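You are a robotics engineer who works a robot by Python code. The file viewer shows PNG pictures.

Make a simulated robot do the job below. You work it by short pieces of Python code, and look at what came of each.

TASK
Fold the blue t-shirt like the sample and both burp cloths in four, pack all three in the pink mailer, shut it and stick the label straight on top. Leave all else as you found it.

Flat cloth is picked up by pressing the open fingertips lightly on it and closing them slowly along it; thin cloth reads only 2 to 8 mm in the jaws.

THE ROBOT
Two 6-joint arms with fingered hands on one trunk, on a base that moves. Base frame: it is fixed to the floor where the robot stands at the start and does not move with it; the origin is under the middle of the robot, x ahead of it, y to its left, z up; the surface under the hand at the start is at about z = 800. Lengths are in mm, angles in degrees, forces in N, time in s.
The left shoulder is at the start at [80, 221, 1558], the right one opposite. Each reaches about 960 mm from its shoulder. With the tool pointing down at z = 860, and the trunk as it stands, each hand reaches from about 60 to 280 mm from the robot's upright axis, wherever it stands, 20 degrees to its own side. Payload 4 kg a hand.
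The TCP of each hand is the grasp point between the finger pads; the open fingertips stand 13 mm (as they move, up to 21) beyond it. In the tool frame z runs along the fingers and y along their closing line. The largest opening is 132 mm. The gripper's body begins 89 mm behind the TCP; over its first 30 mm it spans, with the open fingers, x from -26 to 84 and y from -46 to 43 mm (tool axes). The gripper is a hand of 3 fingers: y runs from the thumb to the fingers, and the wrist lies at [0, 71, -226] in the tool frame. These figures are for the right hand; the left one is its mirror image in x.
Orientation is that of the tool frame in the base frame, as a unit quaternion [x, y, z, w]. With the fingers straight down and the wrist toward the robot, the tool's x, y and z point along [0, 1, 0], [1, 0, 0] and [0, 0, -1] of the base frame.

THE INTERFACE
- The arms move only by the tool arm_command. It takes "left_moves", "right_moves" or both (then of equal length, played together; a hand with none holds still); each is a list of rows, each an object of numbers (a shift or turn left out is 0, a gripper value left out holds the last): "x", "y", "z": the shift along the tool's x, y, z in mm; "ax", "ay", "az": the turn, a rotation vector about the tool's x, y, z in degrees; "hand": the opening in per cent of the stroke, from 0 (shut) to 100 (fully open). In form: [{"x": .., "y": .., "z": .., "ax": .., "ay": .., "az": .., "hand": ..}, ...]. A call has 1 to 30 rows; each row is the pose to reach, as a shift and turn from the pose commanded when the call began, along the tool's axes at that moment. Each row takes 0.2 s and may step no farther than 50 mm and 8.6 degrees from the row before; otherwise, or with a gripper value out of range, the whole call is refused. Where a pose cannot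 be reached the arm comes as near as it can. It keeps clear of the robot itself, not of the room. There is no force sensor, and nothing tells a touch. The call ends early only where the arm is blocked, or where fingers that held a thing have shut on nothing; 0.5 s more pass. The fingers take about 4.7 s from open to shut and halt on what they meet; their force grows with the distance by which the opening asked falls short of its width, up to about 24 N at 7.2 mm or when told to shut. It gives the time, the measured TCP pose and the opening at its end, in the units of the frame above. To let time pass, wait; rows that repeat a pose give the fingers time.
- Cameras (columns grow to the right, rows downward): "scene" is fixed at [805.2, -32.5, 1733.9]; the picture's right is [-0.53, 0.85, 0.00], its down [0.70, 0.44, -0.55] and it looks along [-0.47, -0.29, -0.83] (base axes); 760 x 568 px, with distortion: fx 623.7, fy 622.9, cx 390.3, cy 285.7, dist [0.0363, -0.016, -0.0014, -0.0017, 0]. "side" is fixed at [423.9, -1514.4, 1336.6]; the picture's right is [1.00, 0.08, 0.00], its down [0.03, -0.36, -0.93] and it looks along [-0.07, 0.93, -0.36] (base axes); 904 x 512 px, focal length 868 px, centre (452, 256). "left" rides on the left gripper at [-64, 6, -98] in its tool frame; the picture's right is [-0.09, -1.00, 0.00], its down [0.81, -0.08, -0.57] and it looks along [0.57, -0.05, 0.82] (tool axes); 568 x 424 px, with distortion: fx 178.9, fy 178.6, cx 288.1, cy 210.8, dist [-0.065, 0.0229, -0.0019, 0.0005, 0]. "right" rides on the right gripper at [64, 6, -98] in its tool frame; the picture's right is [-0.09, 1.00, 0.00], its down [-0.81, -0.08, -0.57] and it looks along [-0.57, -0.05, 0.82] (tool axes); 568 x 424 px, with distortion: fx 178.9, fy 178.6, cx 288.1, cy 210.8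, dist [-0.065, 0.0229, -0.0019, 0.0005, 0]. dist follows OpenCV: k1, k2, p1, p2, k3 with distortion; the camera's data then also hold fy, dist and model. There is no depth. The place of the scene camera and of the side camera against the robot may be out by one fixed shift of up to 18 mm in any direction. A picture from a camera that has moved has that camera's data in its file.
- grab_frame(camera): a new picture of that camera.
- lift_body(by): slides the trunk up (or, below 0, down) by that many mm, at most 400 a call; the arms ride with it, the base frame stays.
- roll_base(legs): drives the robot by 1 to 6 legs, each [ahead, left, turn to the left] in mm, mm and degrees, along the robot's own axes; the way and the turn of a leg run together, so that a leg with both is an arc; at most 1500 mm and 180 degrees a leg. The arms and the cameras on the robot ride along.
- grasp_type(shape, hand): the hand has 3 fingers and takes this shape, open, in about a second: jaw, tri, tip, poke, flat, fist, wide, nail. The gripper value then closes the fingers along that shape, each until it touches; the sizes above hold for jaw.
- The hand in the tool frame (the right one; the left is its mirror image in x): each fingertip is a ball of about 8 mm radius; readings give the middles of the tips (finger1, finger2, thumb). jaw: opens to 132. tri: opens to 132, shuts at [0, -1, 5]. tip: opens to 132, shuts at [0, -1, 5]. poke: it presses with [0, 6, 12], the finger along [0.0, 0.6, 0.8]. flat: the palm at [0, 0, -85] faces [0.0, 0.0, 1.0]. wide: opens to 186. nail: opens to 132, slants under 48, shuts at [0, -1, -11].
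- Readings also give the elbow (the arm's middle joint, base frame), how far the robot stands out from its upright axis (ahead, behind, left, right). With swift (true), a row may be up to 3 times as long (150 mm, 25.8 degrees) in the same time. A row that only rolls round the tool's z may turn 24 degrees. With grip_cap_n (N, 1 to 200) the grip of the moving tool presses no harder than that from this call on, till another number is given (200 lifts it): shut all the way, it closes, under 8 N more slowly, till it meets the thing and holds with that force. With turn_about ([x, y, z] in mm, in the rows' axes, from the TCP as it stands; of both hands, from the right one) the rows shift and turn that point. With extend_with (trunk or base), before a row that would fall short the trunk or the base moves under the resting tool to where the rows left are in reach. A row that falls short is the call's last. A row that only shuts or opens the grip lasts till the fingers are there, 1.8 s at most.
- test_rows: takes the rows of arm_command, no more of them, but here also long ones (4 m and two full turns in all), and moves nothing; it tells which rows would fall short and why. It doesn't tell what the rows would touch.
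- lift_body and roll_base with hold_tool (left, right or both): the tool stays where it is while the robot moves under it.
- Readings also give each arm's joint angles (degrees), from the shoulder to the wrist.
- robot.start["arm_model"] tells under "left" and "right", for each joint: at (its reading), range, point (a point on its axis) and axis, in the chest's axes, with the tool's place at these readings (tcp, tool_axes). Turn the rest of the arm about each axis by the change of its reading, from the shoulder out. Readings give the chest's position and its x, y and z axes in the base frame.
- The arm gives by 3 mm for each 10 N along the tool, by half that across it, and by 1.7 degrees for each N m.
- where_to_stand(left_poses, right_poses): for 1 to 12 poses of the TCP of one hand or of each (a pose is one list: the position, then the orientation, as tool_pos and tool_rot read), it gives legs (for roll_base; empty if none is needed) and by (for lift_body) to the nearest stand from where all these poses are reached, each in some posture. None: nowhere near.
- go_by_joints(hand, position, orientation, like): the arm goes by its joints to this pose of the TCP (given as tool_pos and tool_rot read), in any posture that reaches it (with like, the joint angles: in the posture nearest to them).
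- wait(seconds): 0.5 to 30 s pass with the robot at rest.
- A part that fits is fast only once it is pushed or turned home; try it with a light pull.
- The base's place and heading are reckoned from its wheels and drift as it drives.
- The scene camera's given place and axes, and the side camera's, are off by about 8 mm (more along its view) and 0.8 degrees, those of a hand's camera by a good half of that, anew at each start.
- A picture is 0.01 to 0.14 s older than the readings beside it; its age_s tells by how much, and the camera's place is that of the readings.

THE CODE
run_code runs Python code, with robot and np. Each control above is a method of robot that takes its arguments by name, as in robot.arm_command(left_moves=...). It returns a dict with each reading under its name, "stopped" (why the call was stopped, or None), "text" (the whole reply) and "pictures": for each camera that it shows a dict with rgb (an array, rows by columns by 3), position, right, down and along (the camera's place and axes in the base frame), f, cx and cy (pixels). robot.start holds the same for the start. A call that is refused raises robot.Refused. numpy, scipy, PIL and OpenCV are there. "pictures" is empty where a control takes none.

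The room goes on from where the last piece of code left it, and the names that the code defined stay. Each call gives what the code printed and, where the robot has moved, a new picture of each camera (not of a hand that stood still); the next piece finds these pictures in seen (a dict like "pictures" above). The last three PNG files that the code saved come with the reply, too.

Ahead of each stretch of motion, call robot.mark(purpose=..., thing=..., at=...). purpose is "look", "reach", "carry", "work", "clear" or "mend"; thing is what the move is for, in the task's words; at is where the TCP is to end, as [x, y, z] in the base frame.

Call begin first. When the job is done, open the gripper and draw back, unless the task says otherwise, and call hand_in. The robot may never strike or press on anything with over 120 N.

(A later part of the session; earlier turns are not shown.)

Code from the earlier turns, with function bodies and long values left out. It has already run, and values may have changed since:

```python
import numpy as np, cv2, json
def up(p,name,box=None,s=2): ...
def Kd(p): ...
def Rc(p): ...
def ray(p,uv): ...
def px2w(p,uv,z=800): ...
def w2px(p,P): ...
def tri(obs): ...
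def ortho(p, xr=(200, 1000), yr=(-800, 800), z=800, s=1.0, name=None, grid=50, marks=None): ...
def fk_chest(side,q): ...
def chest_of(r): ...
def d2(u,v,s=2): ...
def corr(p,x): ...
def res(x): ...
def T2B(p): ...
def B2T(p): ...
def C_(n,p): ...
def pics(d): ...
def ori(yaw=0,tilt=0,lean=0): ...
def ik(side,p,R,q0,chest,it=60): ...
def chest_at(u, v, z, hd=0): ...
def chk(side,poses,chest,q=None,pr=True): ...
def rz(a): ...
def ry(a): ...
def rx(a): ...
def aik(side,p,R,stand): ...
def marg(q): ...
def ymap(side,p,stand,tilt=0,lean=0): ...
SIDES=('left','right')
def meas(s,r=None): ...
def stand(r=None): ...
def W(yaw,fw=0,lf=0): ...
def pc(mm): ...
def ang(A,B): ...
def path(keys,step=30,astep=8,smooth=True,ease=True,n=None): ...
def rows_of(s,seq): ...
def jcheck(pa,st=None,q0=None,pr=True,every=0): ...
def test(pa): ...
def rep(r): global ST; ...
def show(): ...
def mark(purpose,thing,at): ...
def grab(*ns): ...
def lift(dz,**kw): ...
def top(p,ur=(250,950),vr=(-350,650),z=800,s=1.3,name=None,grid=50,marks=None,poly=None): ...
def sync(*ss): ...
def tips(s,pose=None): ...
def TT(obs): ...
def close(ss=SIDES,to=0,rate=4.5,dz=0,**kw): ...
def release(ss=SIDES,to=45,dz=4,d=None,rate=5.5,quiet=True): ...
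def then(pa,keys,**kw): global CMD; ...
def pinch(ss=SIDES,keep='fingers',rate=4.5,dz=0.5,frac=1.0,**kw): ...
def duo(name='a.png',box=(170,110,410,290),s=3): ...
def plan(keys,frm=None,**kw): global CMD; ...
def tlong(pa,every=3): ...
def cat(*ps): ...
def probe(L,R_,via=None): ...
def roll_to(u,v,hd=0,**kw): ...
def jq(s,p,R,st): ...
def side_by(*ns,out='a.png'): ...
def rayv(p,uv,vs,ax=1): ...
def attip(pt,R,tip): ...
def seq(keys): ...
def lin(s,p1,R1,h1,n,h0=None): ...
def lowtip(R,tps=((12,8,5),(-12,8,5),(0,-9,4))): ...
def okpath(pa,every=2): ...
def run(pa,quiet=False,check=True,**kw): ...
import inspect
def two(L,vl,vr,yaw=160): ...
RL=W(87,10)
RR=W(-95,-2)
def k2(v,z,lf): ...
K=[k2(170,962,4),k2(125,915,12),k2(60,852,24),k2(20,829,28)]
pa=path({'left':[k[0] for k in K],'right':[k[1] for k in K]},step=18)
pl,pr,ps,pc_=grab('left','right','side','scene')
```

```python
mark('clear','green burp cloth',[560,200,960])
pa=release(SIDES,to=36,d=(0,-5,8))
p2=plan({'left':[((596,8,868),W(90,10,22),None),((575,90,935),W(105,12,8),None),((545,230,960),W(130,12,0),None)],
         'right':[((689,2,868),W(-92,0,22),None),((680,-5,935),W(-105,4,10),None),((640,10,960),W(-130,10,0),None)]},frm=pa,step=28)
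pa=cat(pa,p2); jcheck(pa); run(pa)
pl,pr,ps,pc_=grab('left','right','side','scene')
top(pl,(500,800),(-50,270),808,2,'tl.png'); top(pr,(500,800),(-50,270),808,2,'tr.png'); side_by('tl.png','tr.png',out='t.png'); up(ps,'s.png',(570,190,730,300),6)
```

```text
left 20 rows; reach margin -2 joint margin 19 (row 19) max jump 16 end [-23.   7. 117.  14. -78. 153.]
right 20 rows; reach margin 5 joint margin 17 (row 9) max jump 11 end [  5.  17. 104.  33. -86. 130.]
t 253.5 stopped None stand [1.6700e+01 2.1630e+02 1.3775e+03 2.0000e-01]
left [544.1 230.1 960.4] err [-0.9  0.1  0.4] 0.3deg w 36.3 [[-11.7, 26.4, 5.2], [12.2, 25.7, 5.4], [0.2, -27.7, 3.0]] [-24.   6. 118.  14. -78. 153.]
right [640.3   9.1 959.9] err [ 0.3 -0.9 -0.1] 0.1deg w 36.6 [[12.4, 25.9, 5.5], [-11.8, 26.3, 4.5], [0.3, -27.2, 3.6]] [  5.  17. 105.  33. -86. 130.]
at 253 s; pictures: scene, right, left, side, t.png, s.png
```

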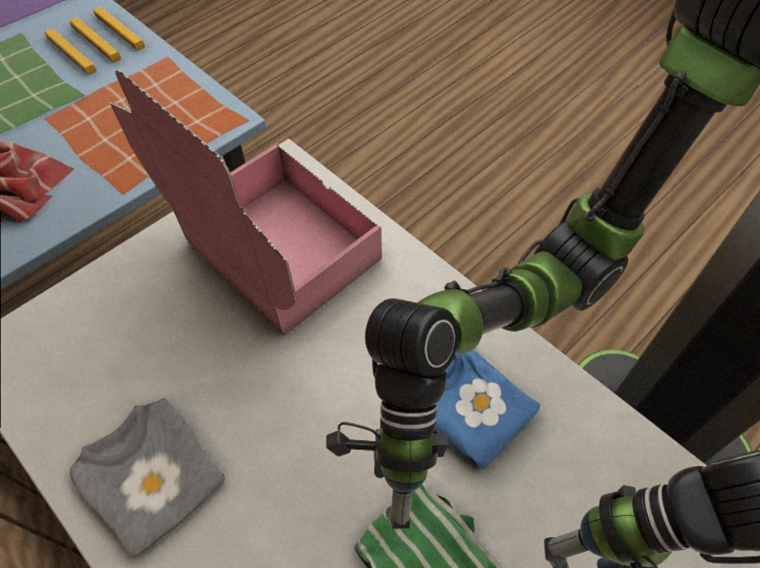

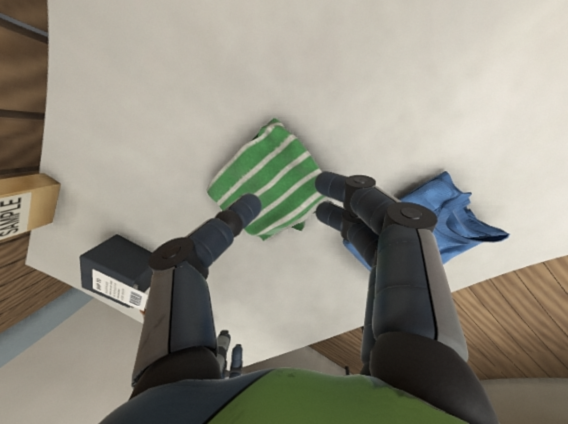

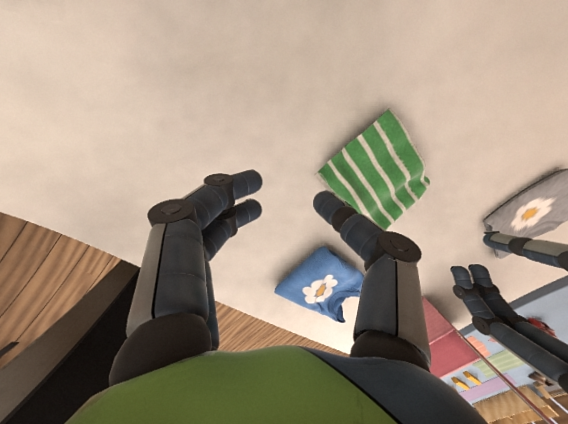

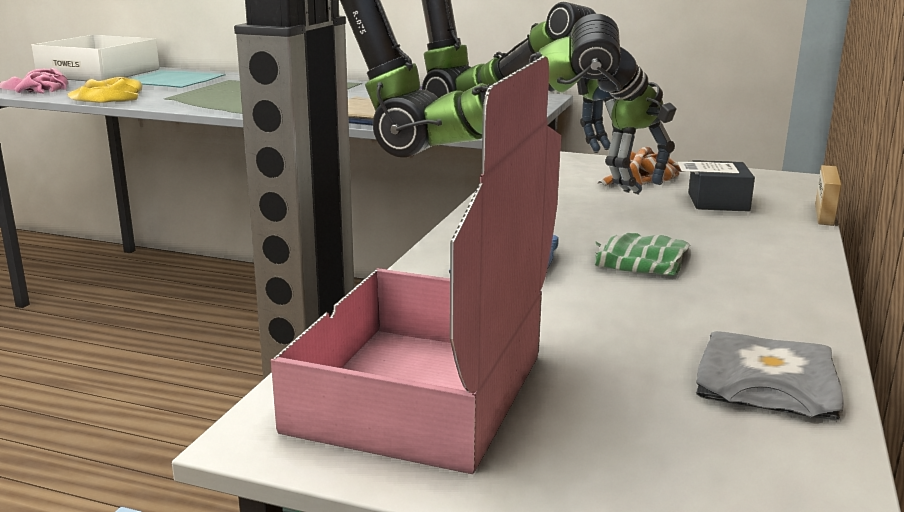

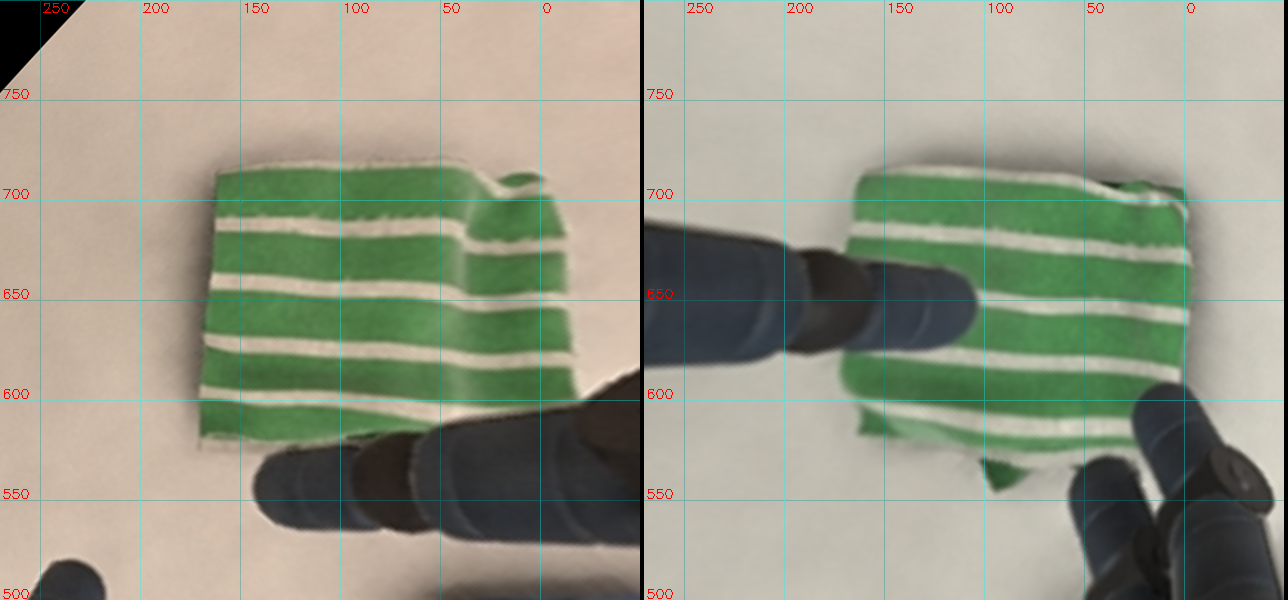

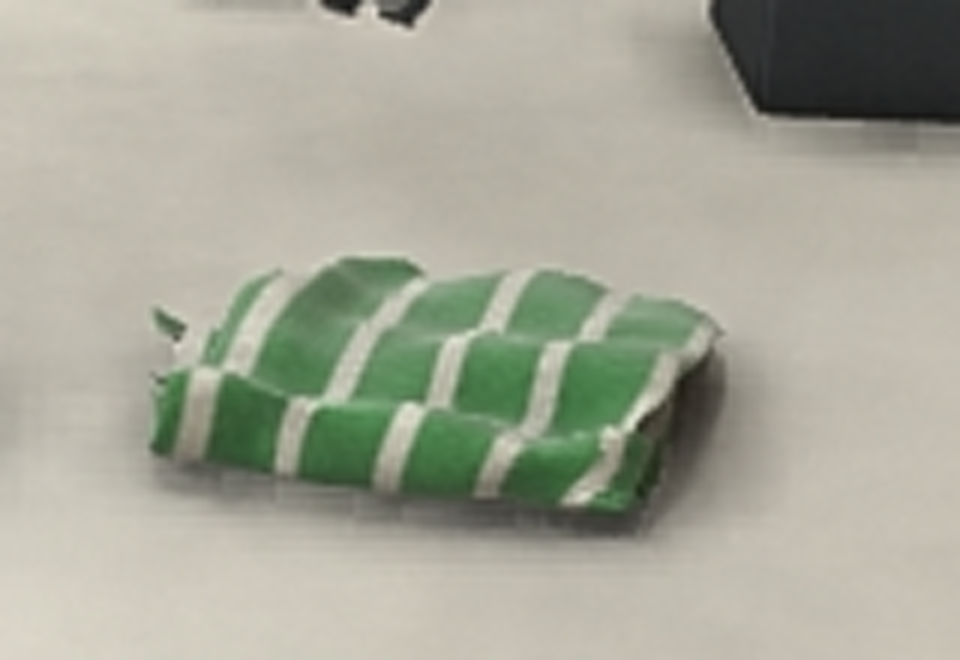

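```python
up(pl,'l.png',(305,95,445,240),7); up(pr,'r.png',(195,105,335,250),7); side_by('l.png','r.png',out='t.png'); up(pc_,'c.png',(345,468,515,568),7)
print(TT([(pr,(303,230)),(ps,(595.5,241.5))]), TT([(pc_,(474,517)),(ps,(595.5,241.5))]), TT([(pc_,(474,517)),(pr,(303,230))]))
print(TT([(pl,(388,109)),(ps,(690,245))]),TT([(pl,(388,109)),(pr,(207,192))]))
```

```text
(array([555.9,  87.6, 815.4]), [0.1, 0.1]) (array([555.5,  89.8, 814.6]), [0.1, 0.1]) (array([554.4,  89.5, 811.8]), [0.2, 0.2])
(array([714.5, 159.4, 803.8]), [0.4, 0.4]) (array([711.7, 161.4, 808.5]), [0.5, 0.5])
at 253 s; pictures: t.png, c.png
```

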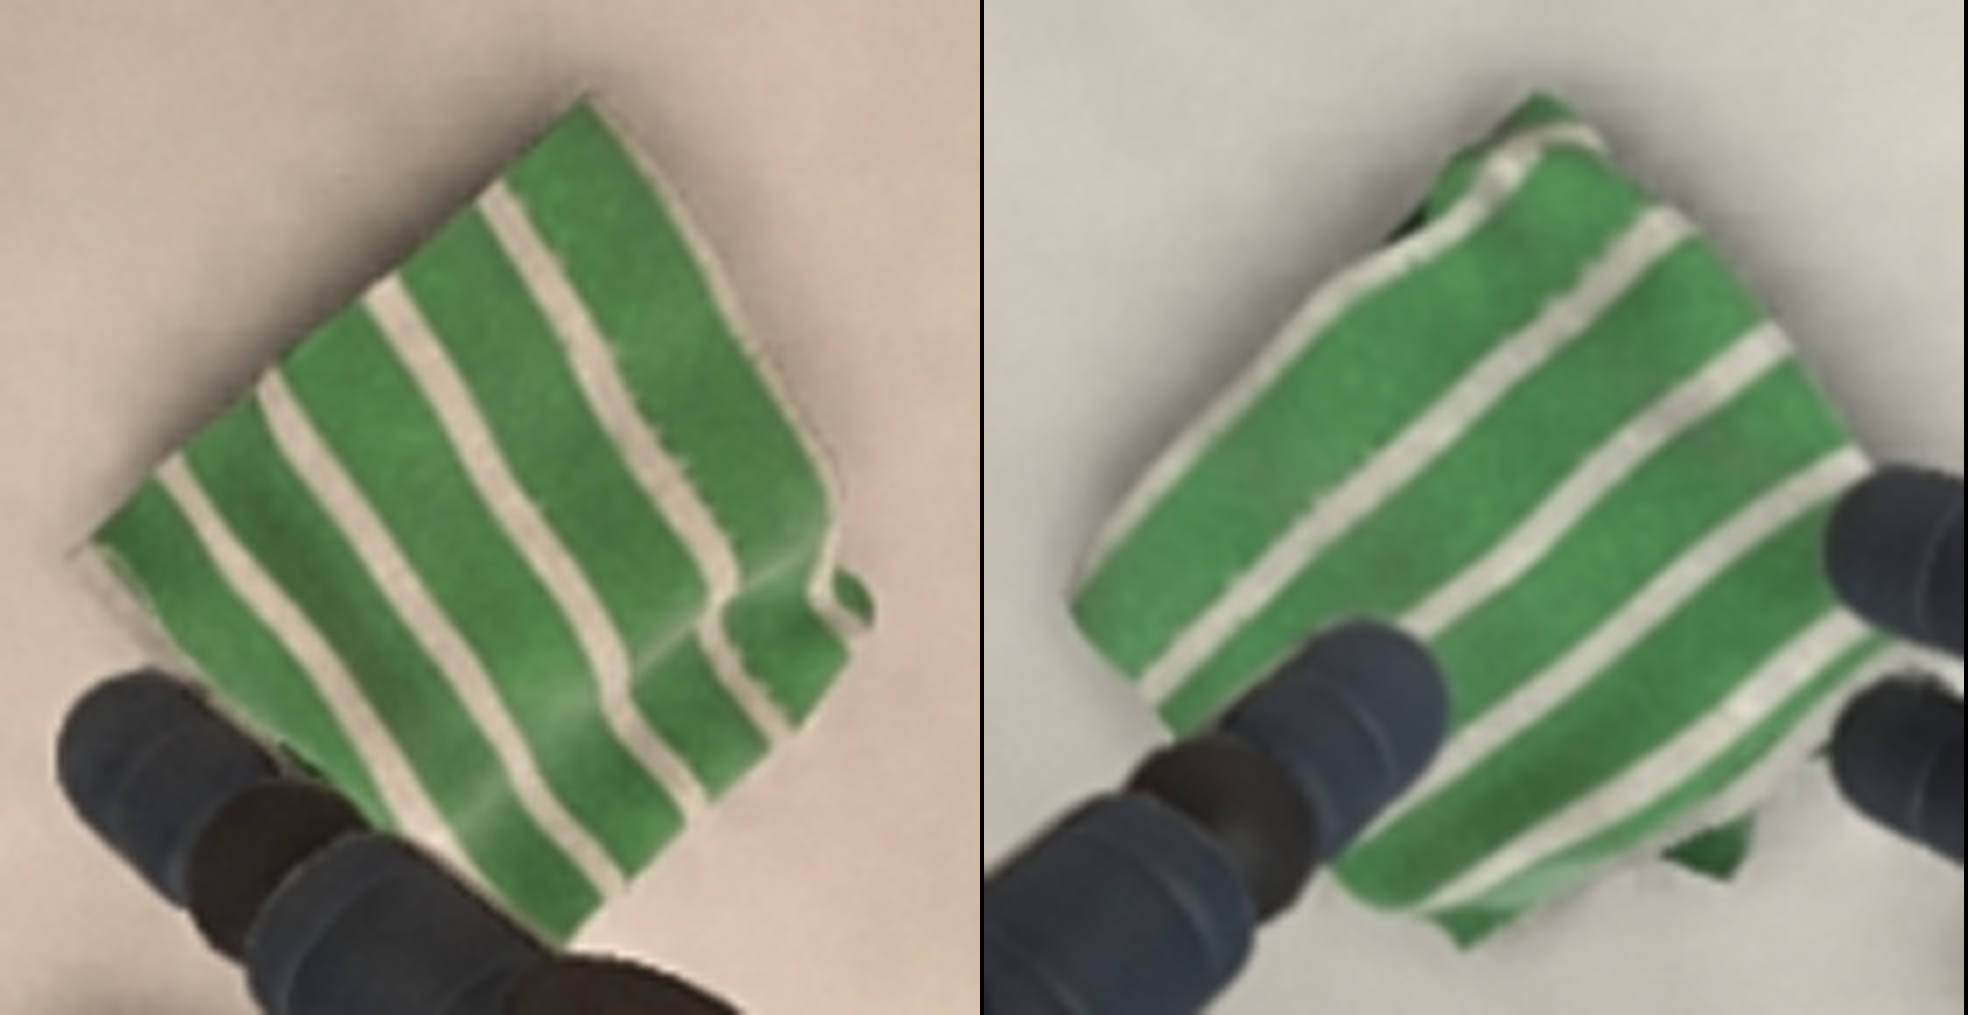

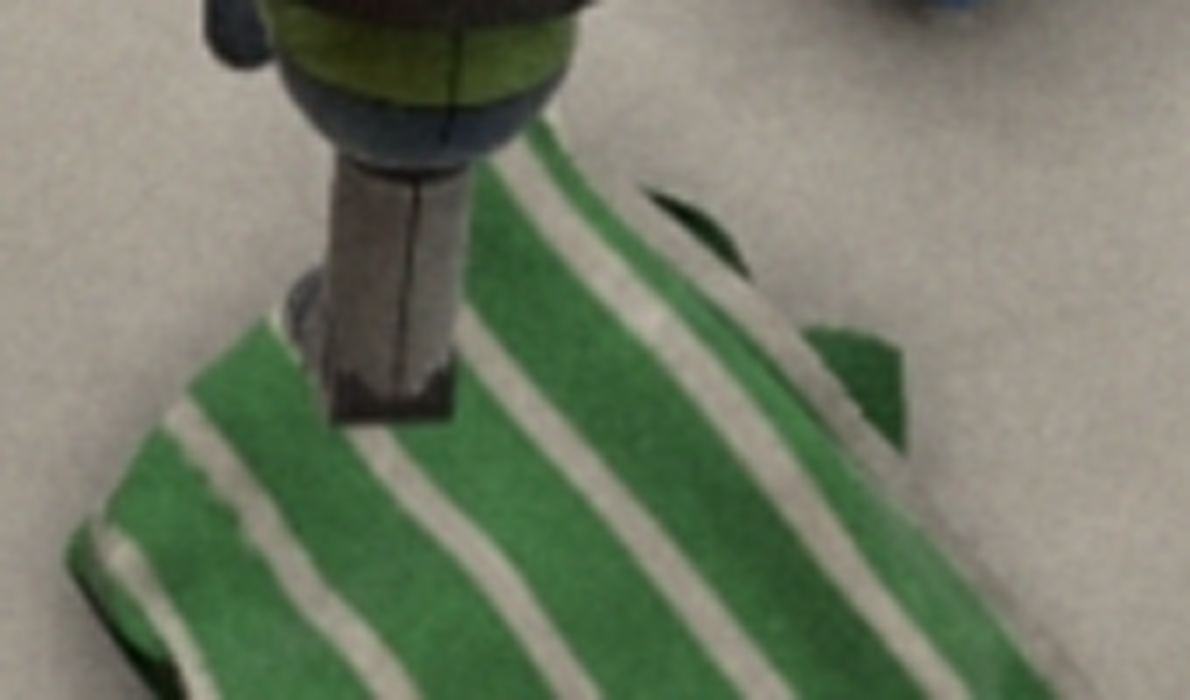

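```python
mark('mend','green burp cloth',[643,12,814])
RR=W(-90,5)
pa=path({'right':[((643,12,865),RR,pc(48)),((643,12,814),None,None)]},step=22)
run(pa)
pr,=grab('right'); up(pr,'r0.png',(130,90,450,330),3)
pinch(['right'],keep=None)
pr,=grab('right'); up(pr,'r1.png',(130,90,450,330),3); side_by('r0.png','r1.png',out='t.png')
```

```text
t 255.8 stopped None stand [1.6700e+01 2.1630e+02 1.3776e+03 2.0000e-01]
left [543.5 230.1 960.6] err [-1.5  0.1  0.6] 0.4deg w 36.3 [[-11.7, 26.4, 5.2], [12.2, 25.7, 5.4], [0.2, -27.7, 3.0]] [-24.   6. 118.  13. -78. 153.]
right [643.   11.9 816.1] err [-0.  -0.1  2.1] 0.3deg w 47.7 [[12.2, 32.0, 4.1], [-12.5, 32.5, 5.2], [-0.1, -33.0, 4.1]] [  6.  23.  73.  41. -94.  86.]
t 259.7 stopped None stand [1.6700e+01 2.1630e+02 1.3775e+03 2.0000e-01]
left [544.5 229.7 960.1] err [-0.5 -0.3  0.1] 0.2deg w 36.3 [[-11.7, 26.4, 5.2], [12.2, 25.7, 5.4], [0.2, -27.7, 3.0]] [-24.   6. 118.  13. -78. 153.]
right [643.   11.5 814.6] err [-0.  -0.5  0.1] 0.2deg w 10.8 [[11.9, 7.9, 2.8], [-12.0, 9.8, 4.3], [-0.5, -6.6, -0.4]] [  6.  23.  73.  40. -94.  86.]
at 260 s; pictures: scene, right, side, t.png
```

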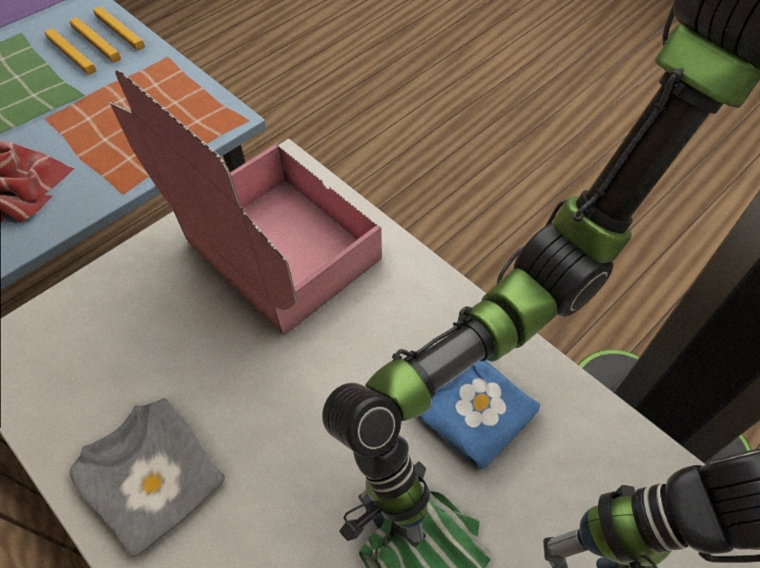

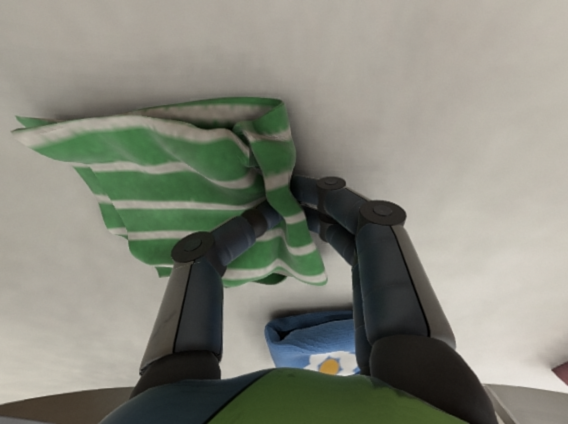

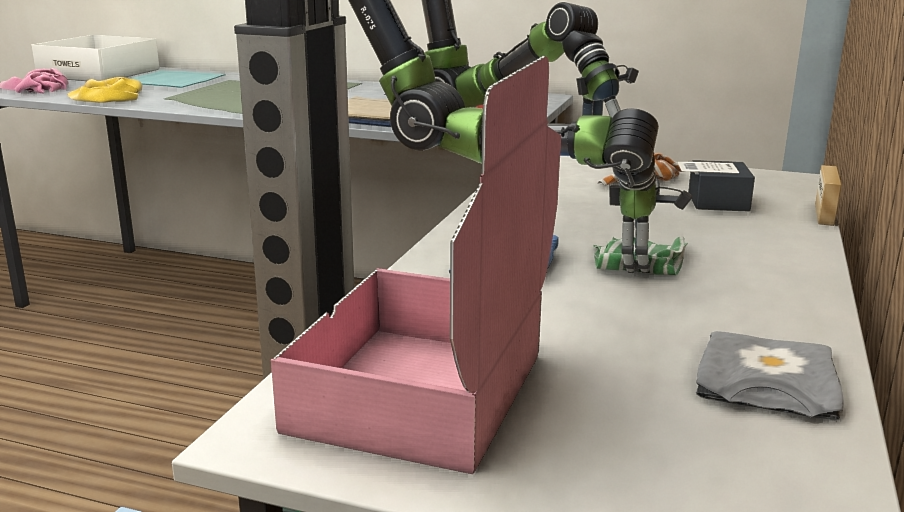

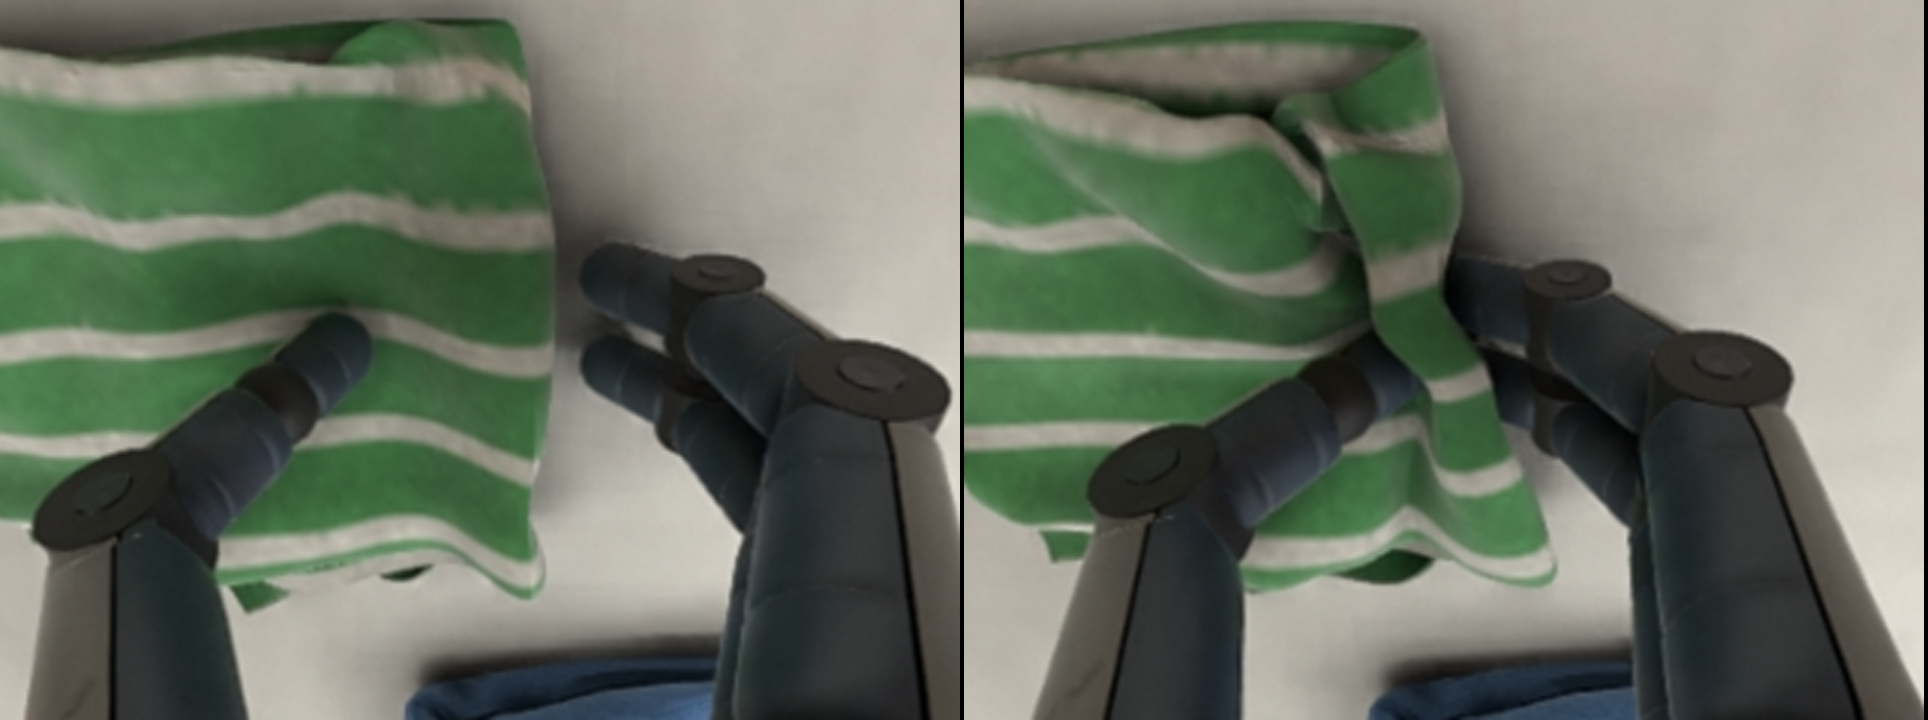

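```python
mark('mend','green burp cloth',[643,60,1000])
pa=path({'right':[((643,16,840),None,None),((643,60,1000),None,None)]},step=22)
run(pa)
pl,pr,ps,pc_=grab('left','right','side','scene'); up(pl,'l.png',(300,100,540,330),3); up(pr,'r.png',(180,60,420,290),3); side_by('l.png','r.png',out='t.png'); up(ps,'s.png',(570,120,730,300),5)
```

```text
t 262.2 stopped None stand [1.6700e+01 2.1630e+02 1.3775e+03 2.0000e-01]
left [544.6 229.8 960.1] err [-0.4 -0.2  0.1] 0.2deg w 36.3 [[-11.7, 26.4, 5.2], [12.2, 25.7, 5.4], [0.2, -27.7, 3.0]] [-24.   6. 118.  13. -78. 153.]
right [ 643.2   59.4 1000.4] err [ 0.2 -0.6  0.4] 0.1deg w 9.9 [[12.2, 7.0, 3.1], [-12.0, 9.8, 4.3], [-0.5, -6.6, -0.4]] [   1.   29.   95.   44. -112.  109.]
at 265 s; pictures: scene, right, side, t.png, s.png
```

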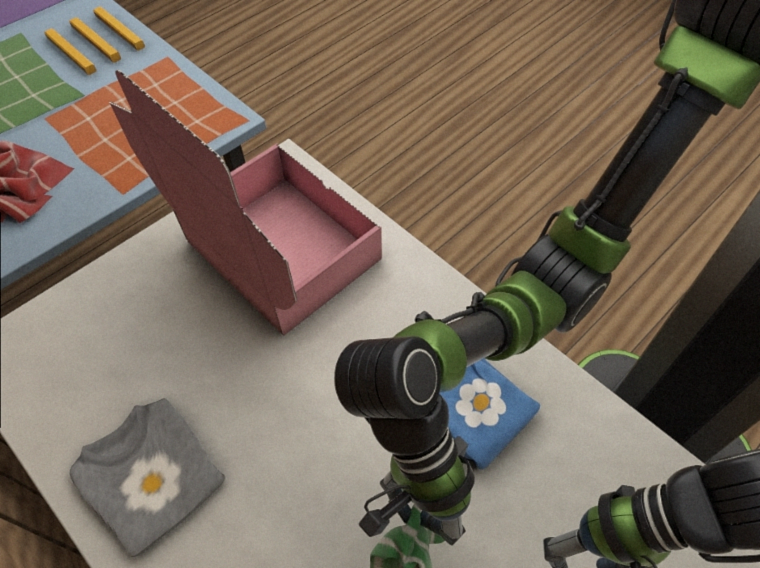

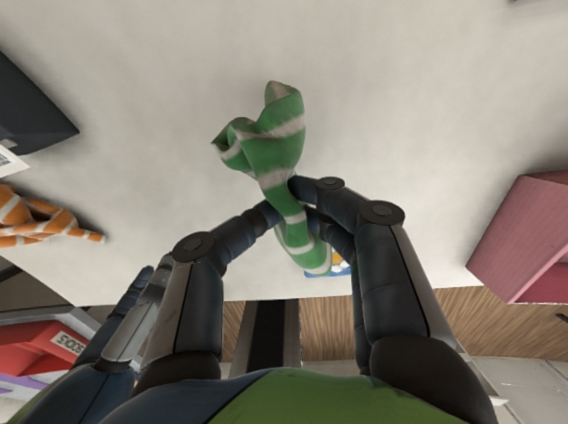

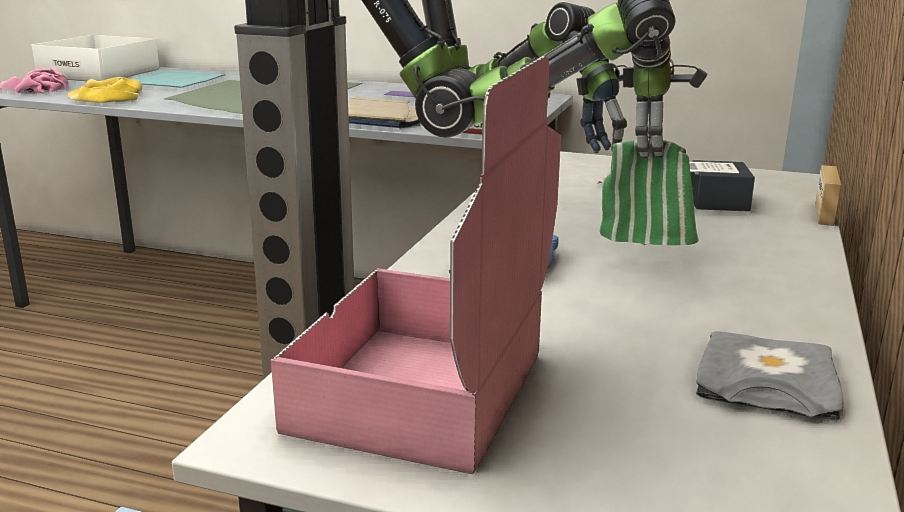

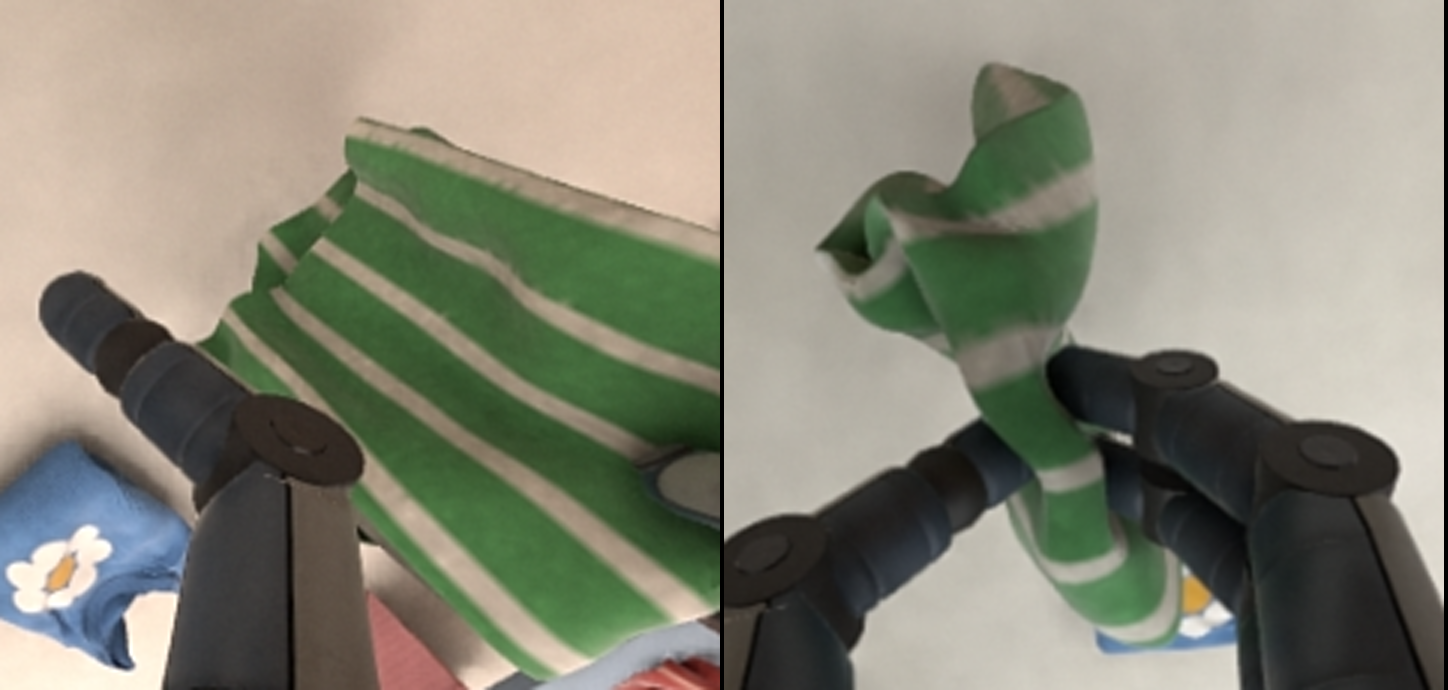

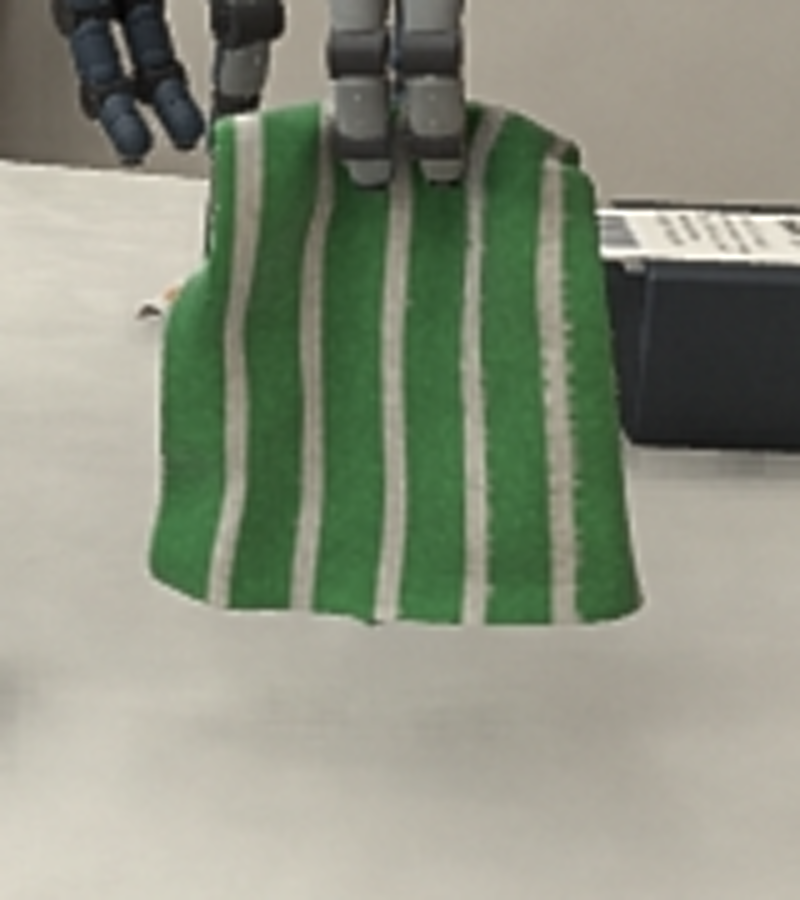

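```python
def atv(p,uv,v):
    o=B2T(p['position']); d=B2T(rayv(p,uv)); return (o+d*(v-o[1])/d[1]).round(0)
for uv in ((601,235),(614,241.5),(648,244),(682,244),(698,241)): print(uv,atv(ps,uv,55))
for uv in ((419,139.5),(420,161.5),(406.5,179.5),(392,196),(375,202),(387,180),(410,168),(440,142.5)): print(uv,atv(pl,uv,75),atv(pl,uv,55))
print(TT([(pl,(419,139.5)),(pr,(211,143))]), TT([(pl,(440,142.5)),(pr,(270,81))]),TT([(ps,(698,241)),(pl,(440,142.5))]))
up(pc_,'c.png',(350,490,470,568),8)
```

```text
Traceback (most recent call last):
  File "code95", line 3, in <module>
    for uv in ((601,235),(614,241.5),(648,244),(682,244),(698,241)): print(uv,atv(ps,uv,55))
                                                                              ~~~^^^^^^^^^^
  File "code95", line 2, in atv
    o=B2T(p['position']); d=B2T(rayv(p,uv)); return (o+d*(v-o[1])/d[1]).round(0)
                                ~~~~^^^^^^
TypeError: rayv() missing 1 required positional argument: 'vs'
at 265 s; pictures: none, as the robot has not moved
```

```python
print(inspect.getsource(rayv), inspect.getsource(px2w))
def rayT(p,uv):
    o=B2T(p['position']); d=B2T(np.array(rayv(p,np.array([uv[0]],float),np.array([uv[1]],float))).reshape(-1)[:3]); return o,d/np.linalg.norm(d)
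def atax(p,uv,val,ax):
    o,d=rayT(p,uv); return (o+d*(val-o[ax])/d[ax]).round(1)
atv=lambda p,uv,v: atax(p,uv,v,1); atu=lambda p,uv,u: atax(p,uv,u,0); atz=lambda p,uv,z: atax(p,uv,z,2)
for uv in ((601,235),(614,241.5),(648,244),(682,244),(698,241)): print(uv,atv(ps,uv,55))
for uv in ((419,139.5),(420,161.5),(406.5,179.5),(392,196),(375,202),(387,180),(410,168),(440,142.5)): print(uv,atv(pl,uv,75),atv(pl,uv,55))
print(TT([(pl,(419,139.5)),(pr,(211,143))]), TT([(pl,(440,142.5)),(pr,(270,81))]),TT([(ps,(698,241)),(pl,(440,142.5))]))
up(pc_,'c.png',(350,490,470,568),8)
```

```text
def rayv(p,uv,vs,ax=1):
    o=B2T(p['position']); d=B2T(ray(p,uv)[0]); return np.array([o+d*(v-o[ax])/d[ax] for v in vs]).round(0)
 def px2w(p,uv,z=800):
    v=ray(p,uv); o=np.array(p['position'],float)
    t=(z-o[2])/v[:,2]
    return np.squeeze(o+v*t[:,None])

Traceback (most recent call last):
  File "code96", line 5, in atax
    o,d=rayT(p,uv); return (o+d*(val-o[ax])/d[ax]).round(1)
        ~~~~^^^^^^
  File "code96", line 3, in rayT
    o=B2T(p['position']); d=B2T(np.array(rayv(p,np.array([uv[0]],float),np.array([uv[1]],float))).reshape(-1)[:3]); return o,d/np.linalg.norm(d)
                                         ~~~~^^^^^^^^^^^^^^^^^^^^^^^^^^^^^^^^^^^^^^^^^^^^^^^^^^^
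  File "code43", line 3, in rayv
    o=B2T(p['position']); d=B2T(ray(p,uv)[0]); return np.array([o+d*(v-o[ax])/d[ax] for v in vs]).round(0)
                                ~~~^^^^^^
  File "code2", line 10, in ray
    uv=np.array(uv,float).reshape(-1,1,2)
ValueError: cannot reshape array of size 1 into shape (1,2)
at 265 s; pictures: none, as the robot has not moved
```

```python
def rayT(p,uv):
    o=B2T(p['position']); d=B2T(ray(p,uv)[0]); return o,d/np.linalg.norm(d)
for uv in ((601,235),(614,241.5),(648,244),(682,244),(698,241)): print(uv,atv(ps,uv,55))
for uv in ((419,139.5),(420,161.5),(406.5,179.5),(392,196),(375,202),(387,180),(410,168),(440,142.5)): print(uv,atv(pl,uv,75),atv(pl,uv,55))
print(TT([(pl,(419,139.5)),(pr,(211,143))]), TT([(pl,(440,142.5)),(pr,(270,81))]),TT([(ps,(698,241)),(pl,(440,142.5))]))
up(pc_,'c.png',(350,490,470,568),8)
```

```text
(601, 235) [569.7  55.  840. ]
(614, 241.5) [592.7  55.  830.9]
(648, 244) [650.2  55.  833.4]
(682, 244) [705.8  55.  840.3]
(698, 241) [730.9  55.  848.7]
(419, 139.5) [739.7  75.  792.1] [756.5  55.  764.8]
(420, 161.5) [700.7  75.  834.2] [713.7  55.  811.1]
(406.5, 179.5) [666.8  75.  843.9] [676.4  55.  821.8]
(392, 196) [634.8  75.  849.8] [641.3  55.  828.3]
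(375, 202) [613.5  75.  834.8] [617.8  55.  811.8]
(387, 180) [653.9  75.  814.2] [662.2  55.  789.2]
(410, 168) [686.  75. 830.] [697.5  55.  806.6]
(440, 142.5) [738.3  75.  832.3] [755.   55.  809.1]
(array([676.7, 148.3, 892.4]), [1.0, 1.0]) (array([734.6,  77.7, 836. ]), [1.2, 1.2]) (array([731.1,  82. , 840.1]), [1.3, 1.3])
at 265 s; pictures: c.png
```

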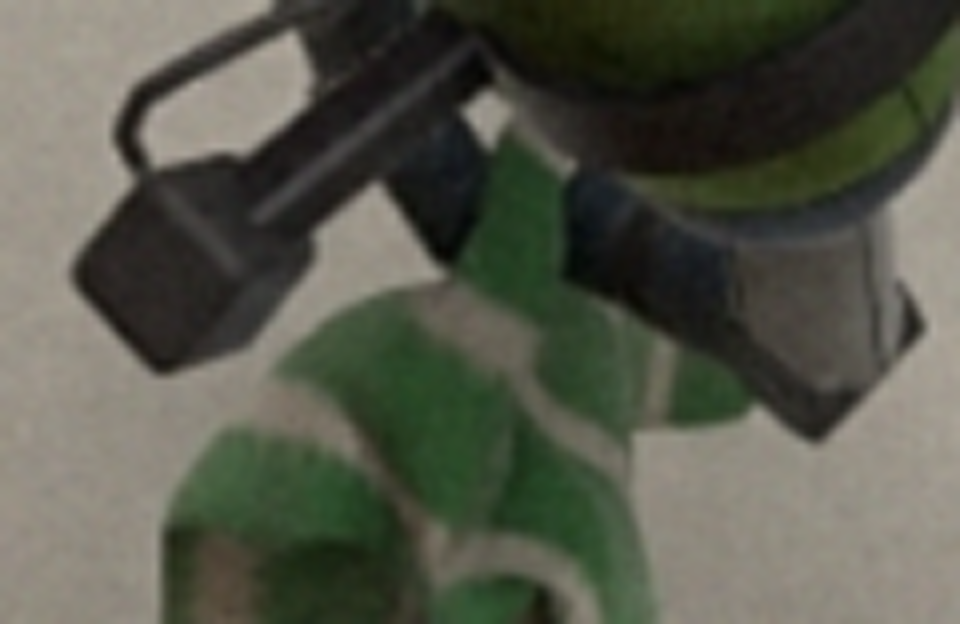

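```python
mark('mend','green burp cloth',[643,-22,827])
p1=path({'right':[((643,178,992),W(-90,8),None)],'left':[((500,370,985),W(140,20),None)]},step=24)
K=[((643,150,972),W(-90,7,3),None),((643,112,952),W(-90,6,9),None),((643,45,885),W(-90,5,24),None),((643,0,842),W(-90,5,34),None),((643,-22,827),W(-90,5,38),None)]
p2=plan({'right':K,'left':[((500,370,985),W(140,20),None)]*5},frm=p1,step=18)
pa=cat(p1,p2); jcheck(pa); run(pa)
pl,pr,ps,pc_=grab('left','right','side','scene'); up(pl,'l.png',(250,100,490,330),3); up(pr,'r.png',(100,60,340,290),3); side_by('l.png','r.png',out='t.png'); up(ps,'s.png',(570,190,730,310),5)
```

```text
right 24 rows; reach margin 15 joint margin 5 (row 0) max jump 9 end [  22.   36.   36.   72. -104.   63.]
left 24 rows; reach margin 290 joint margin 11 (row 7) max jump 3 end [ -5.  -9. 136.  22. -75. 144.]
t 270.4 stopped None stand [1.6700e+01 2.1630e+02 1.3775e+03 2.0000e-01]
left [500.  369.8 984.8] err [-0.  -0.2 -0.2] 0.3deg w 36.3 [[-11.7, 26.4, 5.2], [12.2, 25.7, 5.4], [0.2, -27.7, 3.0]] [ -5.  -9. 137.  22. -75. 144.]
right [642.9 -23.2 826.8] err [-0.1 -1.2 -0.2] 0.4deg w 9.6 [[12.2, 7.0, 3.1], [-12.0, 9.8, 4.3], [-0.5, -6.6, -0.4]] [  22.   35.   39.   72. -105.   65.]
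at 270 s; pictures: scene, right, left, side, t.png, s.png
```

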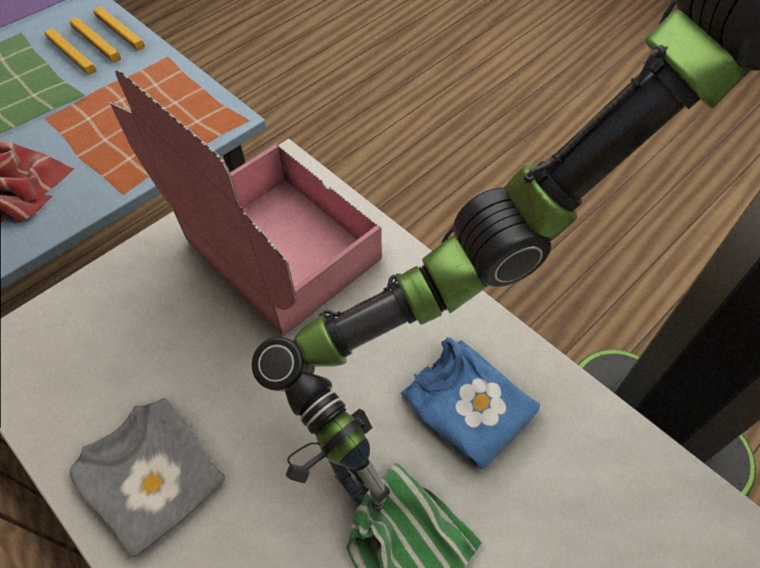

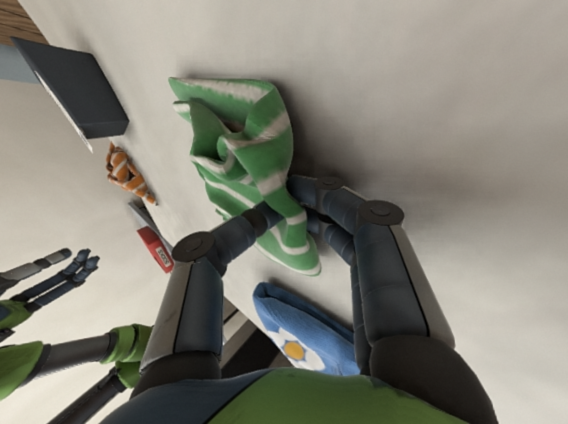

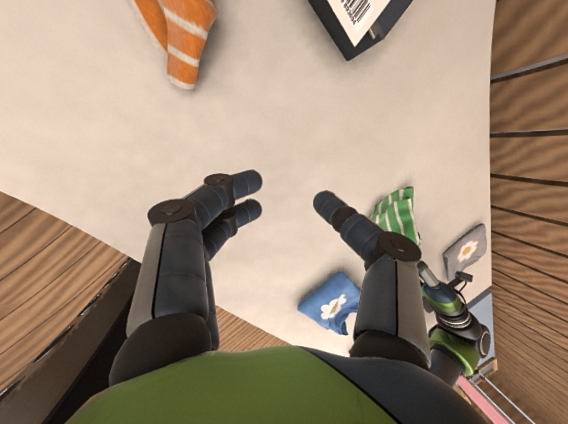

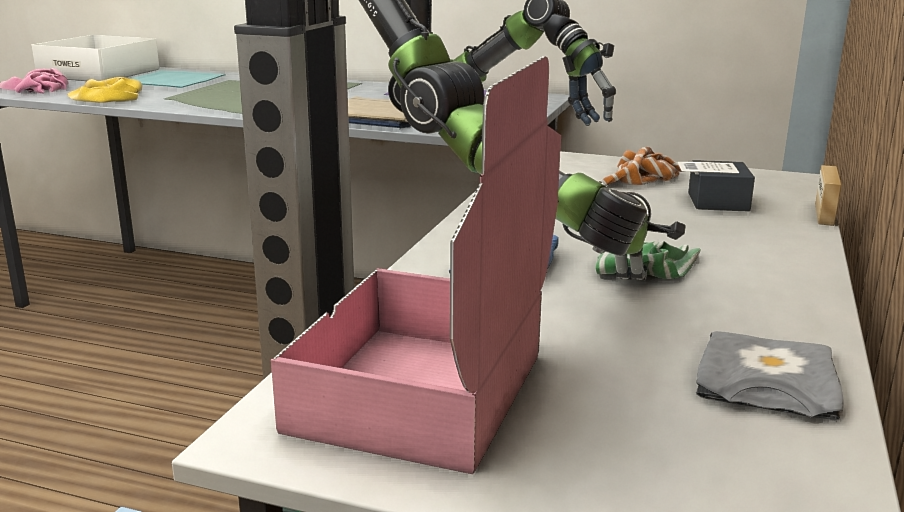

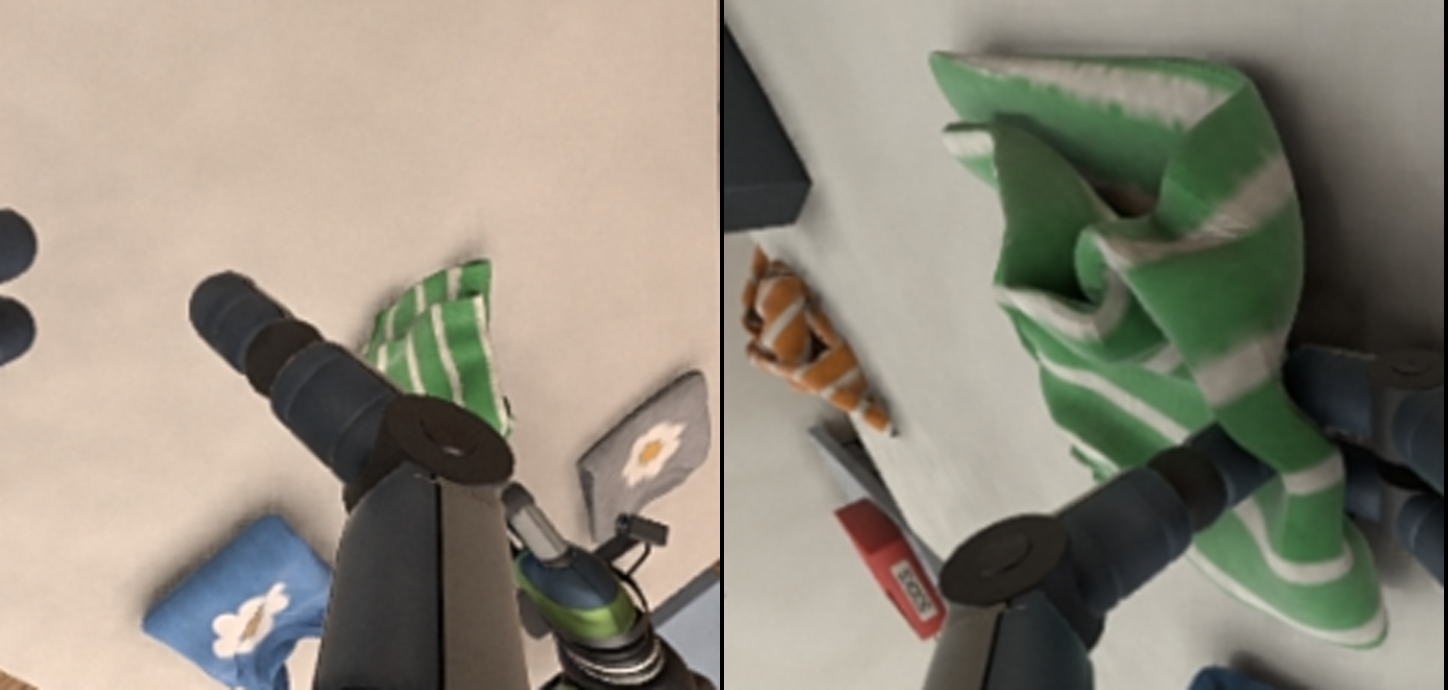

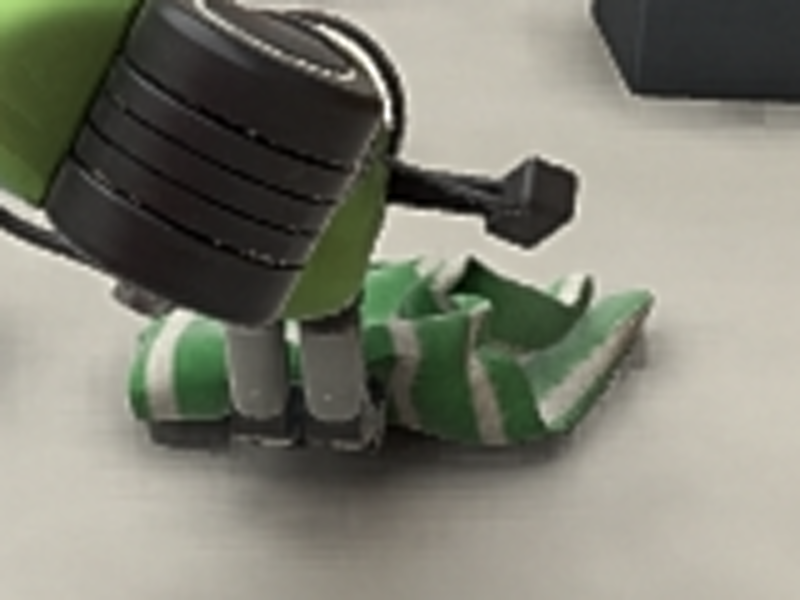

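```python
mark('clear','green burp cloth',[640,20,950])
pa=release(['right'],to=40,d=(0,2,9))
p2=plan({'right':[((643,-32,870),W(-90,5,28),None),((640,20,950),W(-100,8,0),None)]},frm=pa,step=25)
pa=cat(pa,p2); run(pa)
pl,pr,ps,pc_=grab('left','right','side','scene')
top(pr,(520,800),(-80,220),808,2.4,'tr.png'); top(pc_,(520,800),(-80,220),808,2.4,'tc.png'); side_by('tr.png','tc.png',out='t.png'); up(ps,'s.png',(570,200,730,310),6); up(pl,'l.png',(350,170,450,270),7)
```

```text
t 274.3 stopped None stand [1.6700e+01 2.1630e+02 1.3775e+03 2.0000e-01]
left [500.2 370.3 984.7] err [ 0.2  0.3 -0.3] 0.3deg w 36.3 [[-11.7, 26.4, 5.2], [12.2, 25.7, 5.4], [0.2, -27.7, 3.0]] [ -5.  -9. 137.  22. -75. 144.]
right [640.1  19.7 949.7] err [ 0.1 -0.3 -0.3] 0.2deg w 38.8 [[11.7, 28.0, 4.5], [-12.5, 27.6, 4.8], [-0.7, -28.7, 4.0]] [   6.   22.   96.   42. -102.  107.]
at 274 s; pictures: scene, right, side, t.png, s.png, l.png
```

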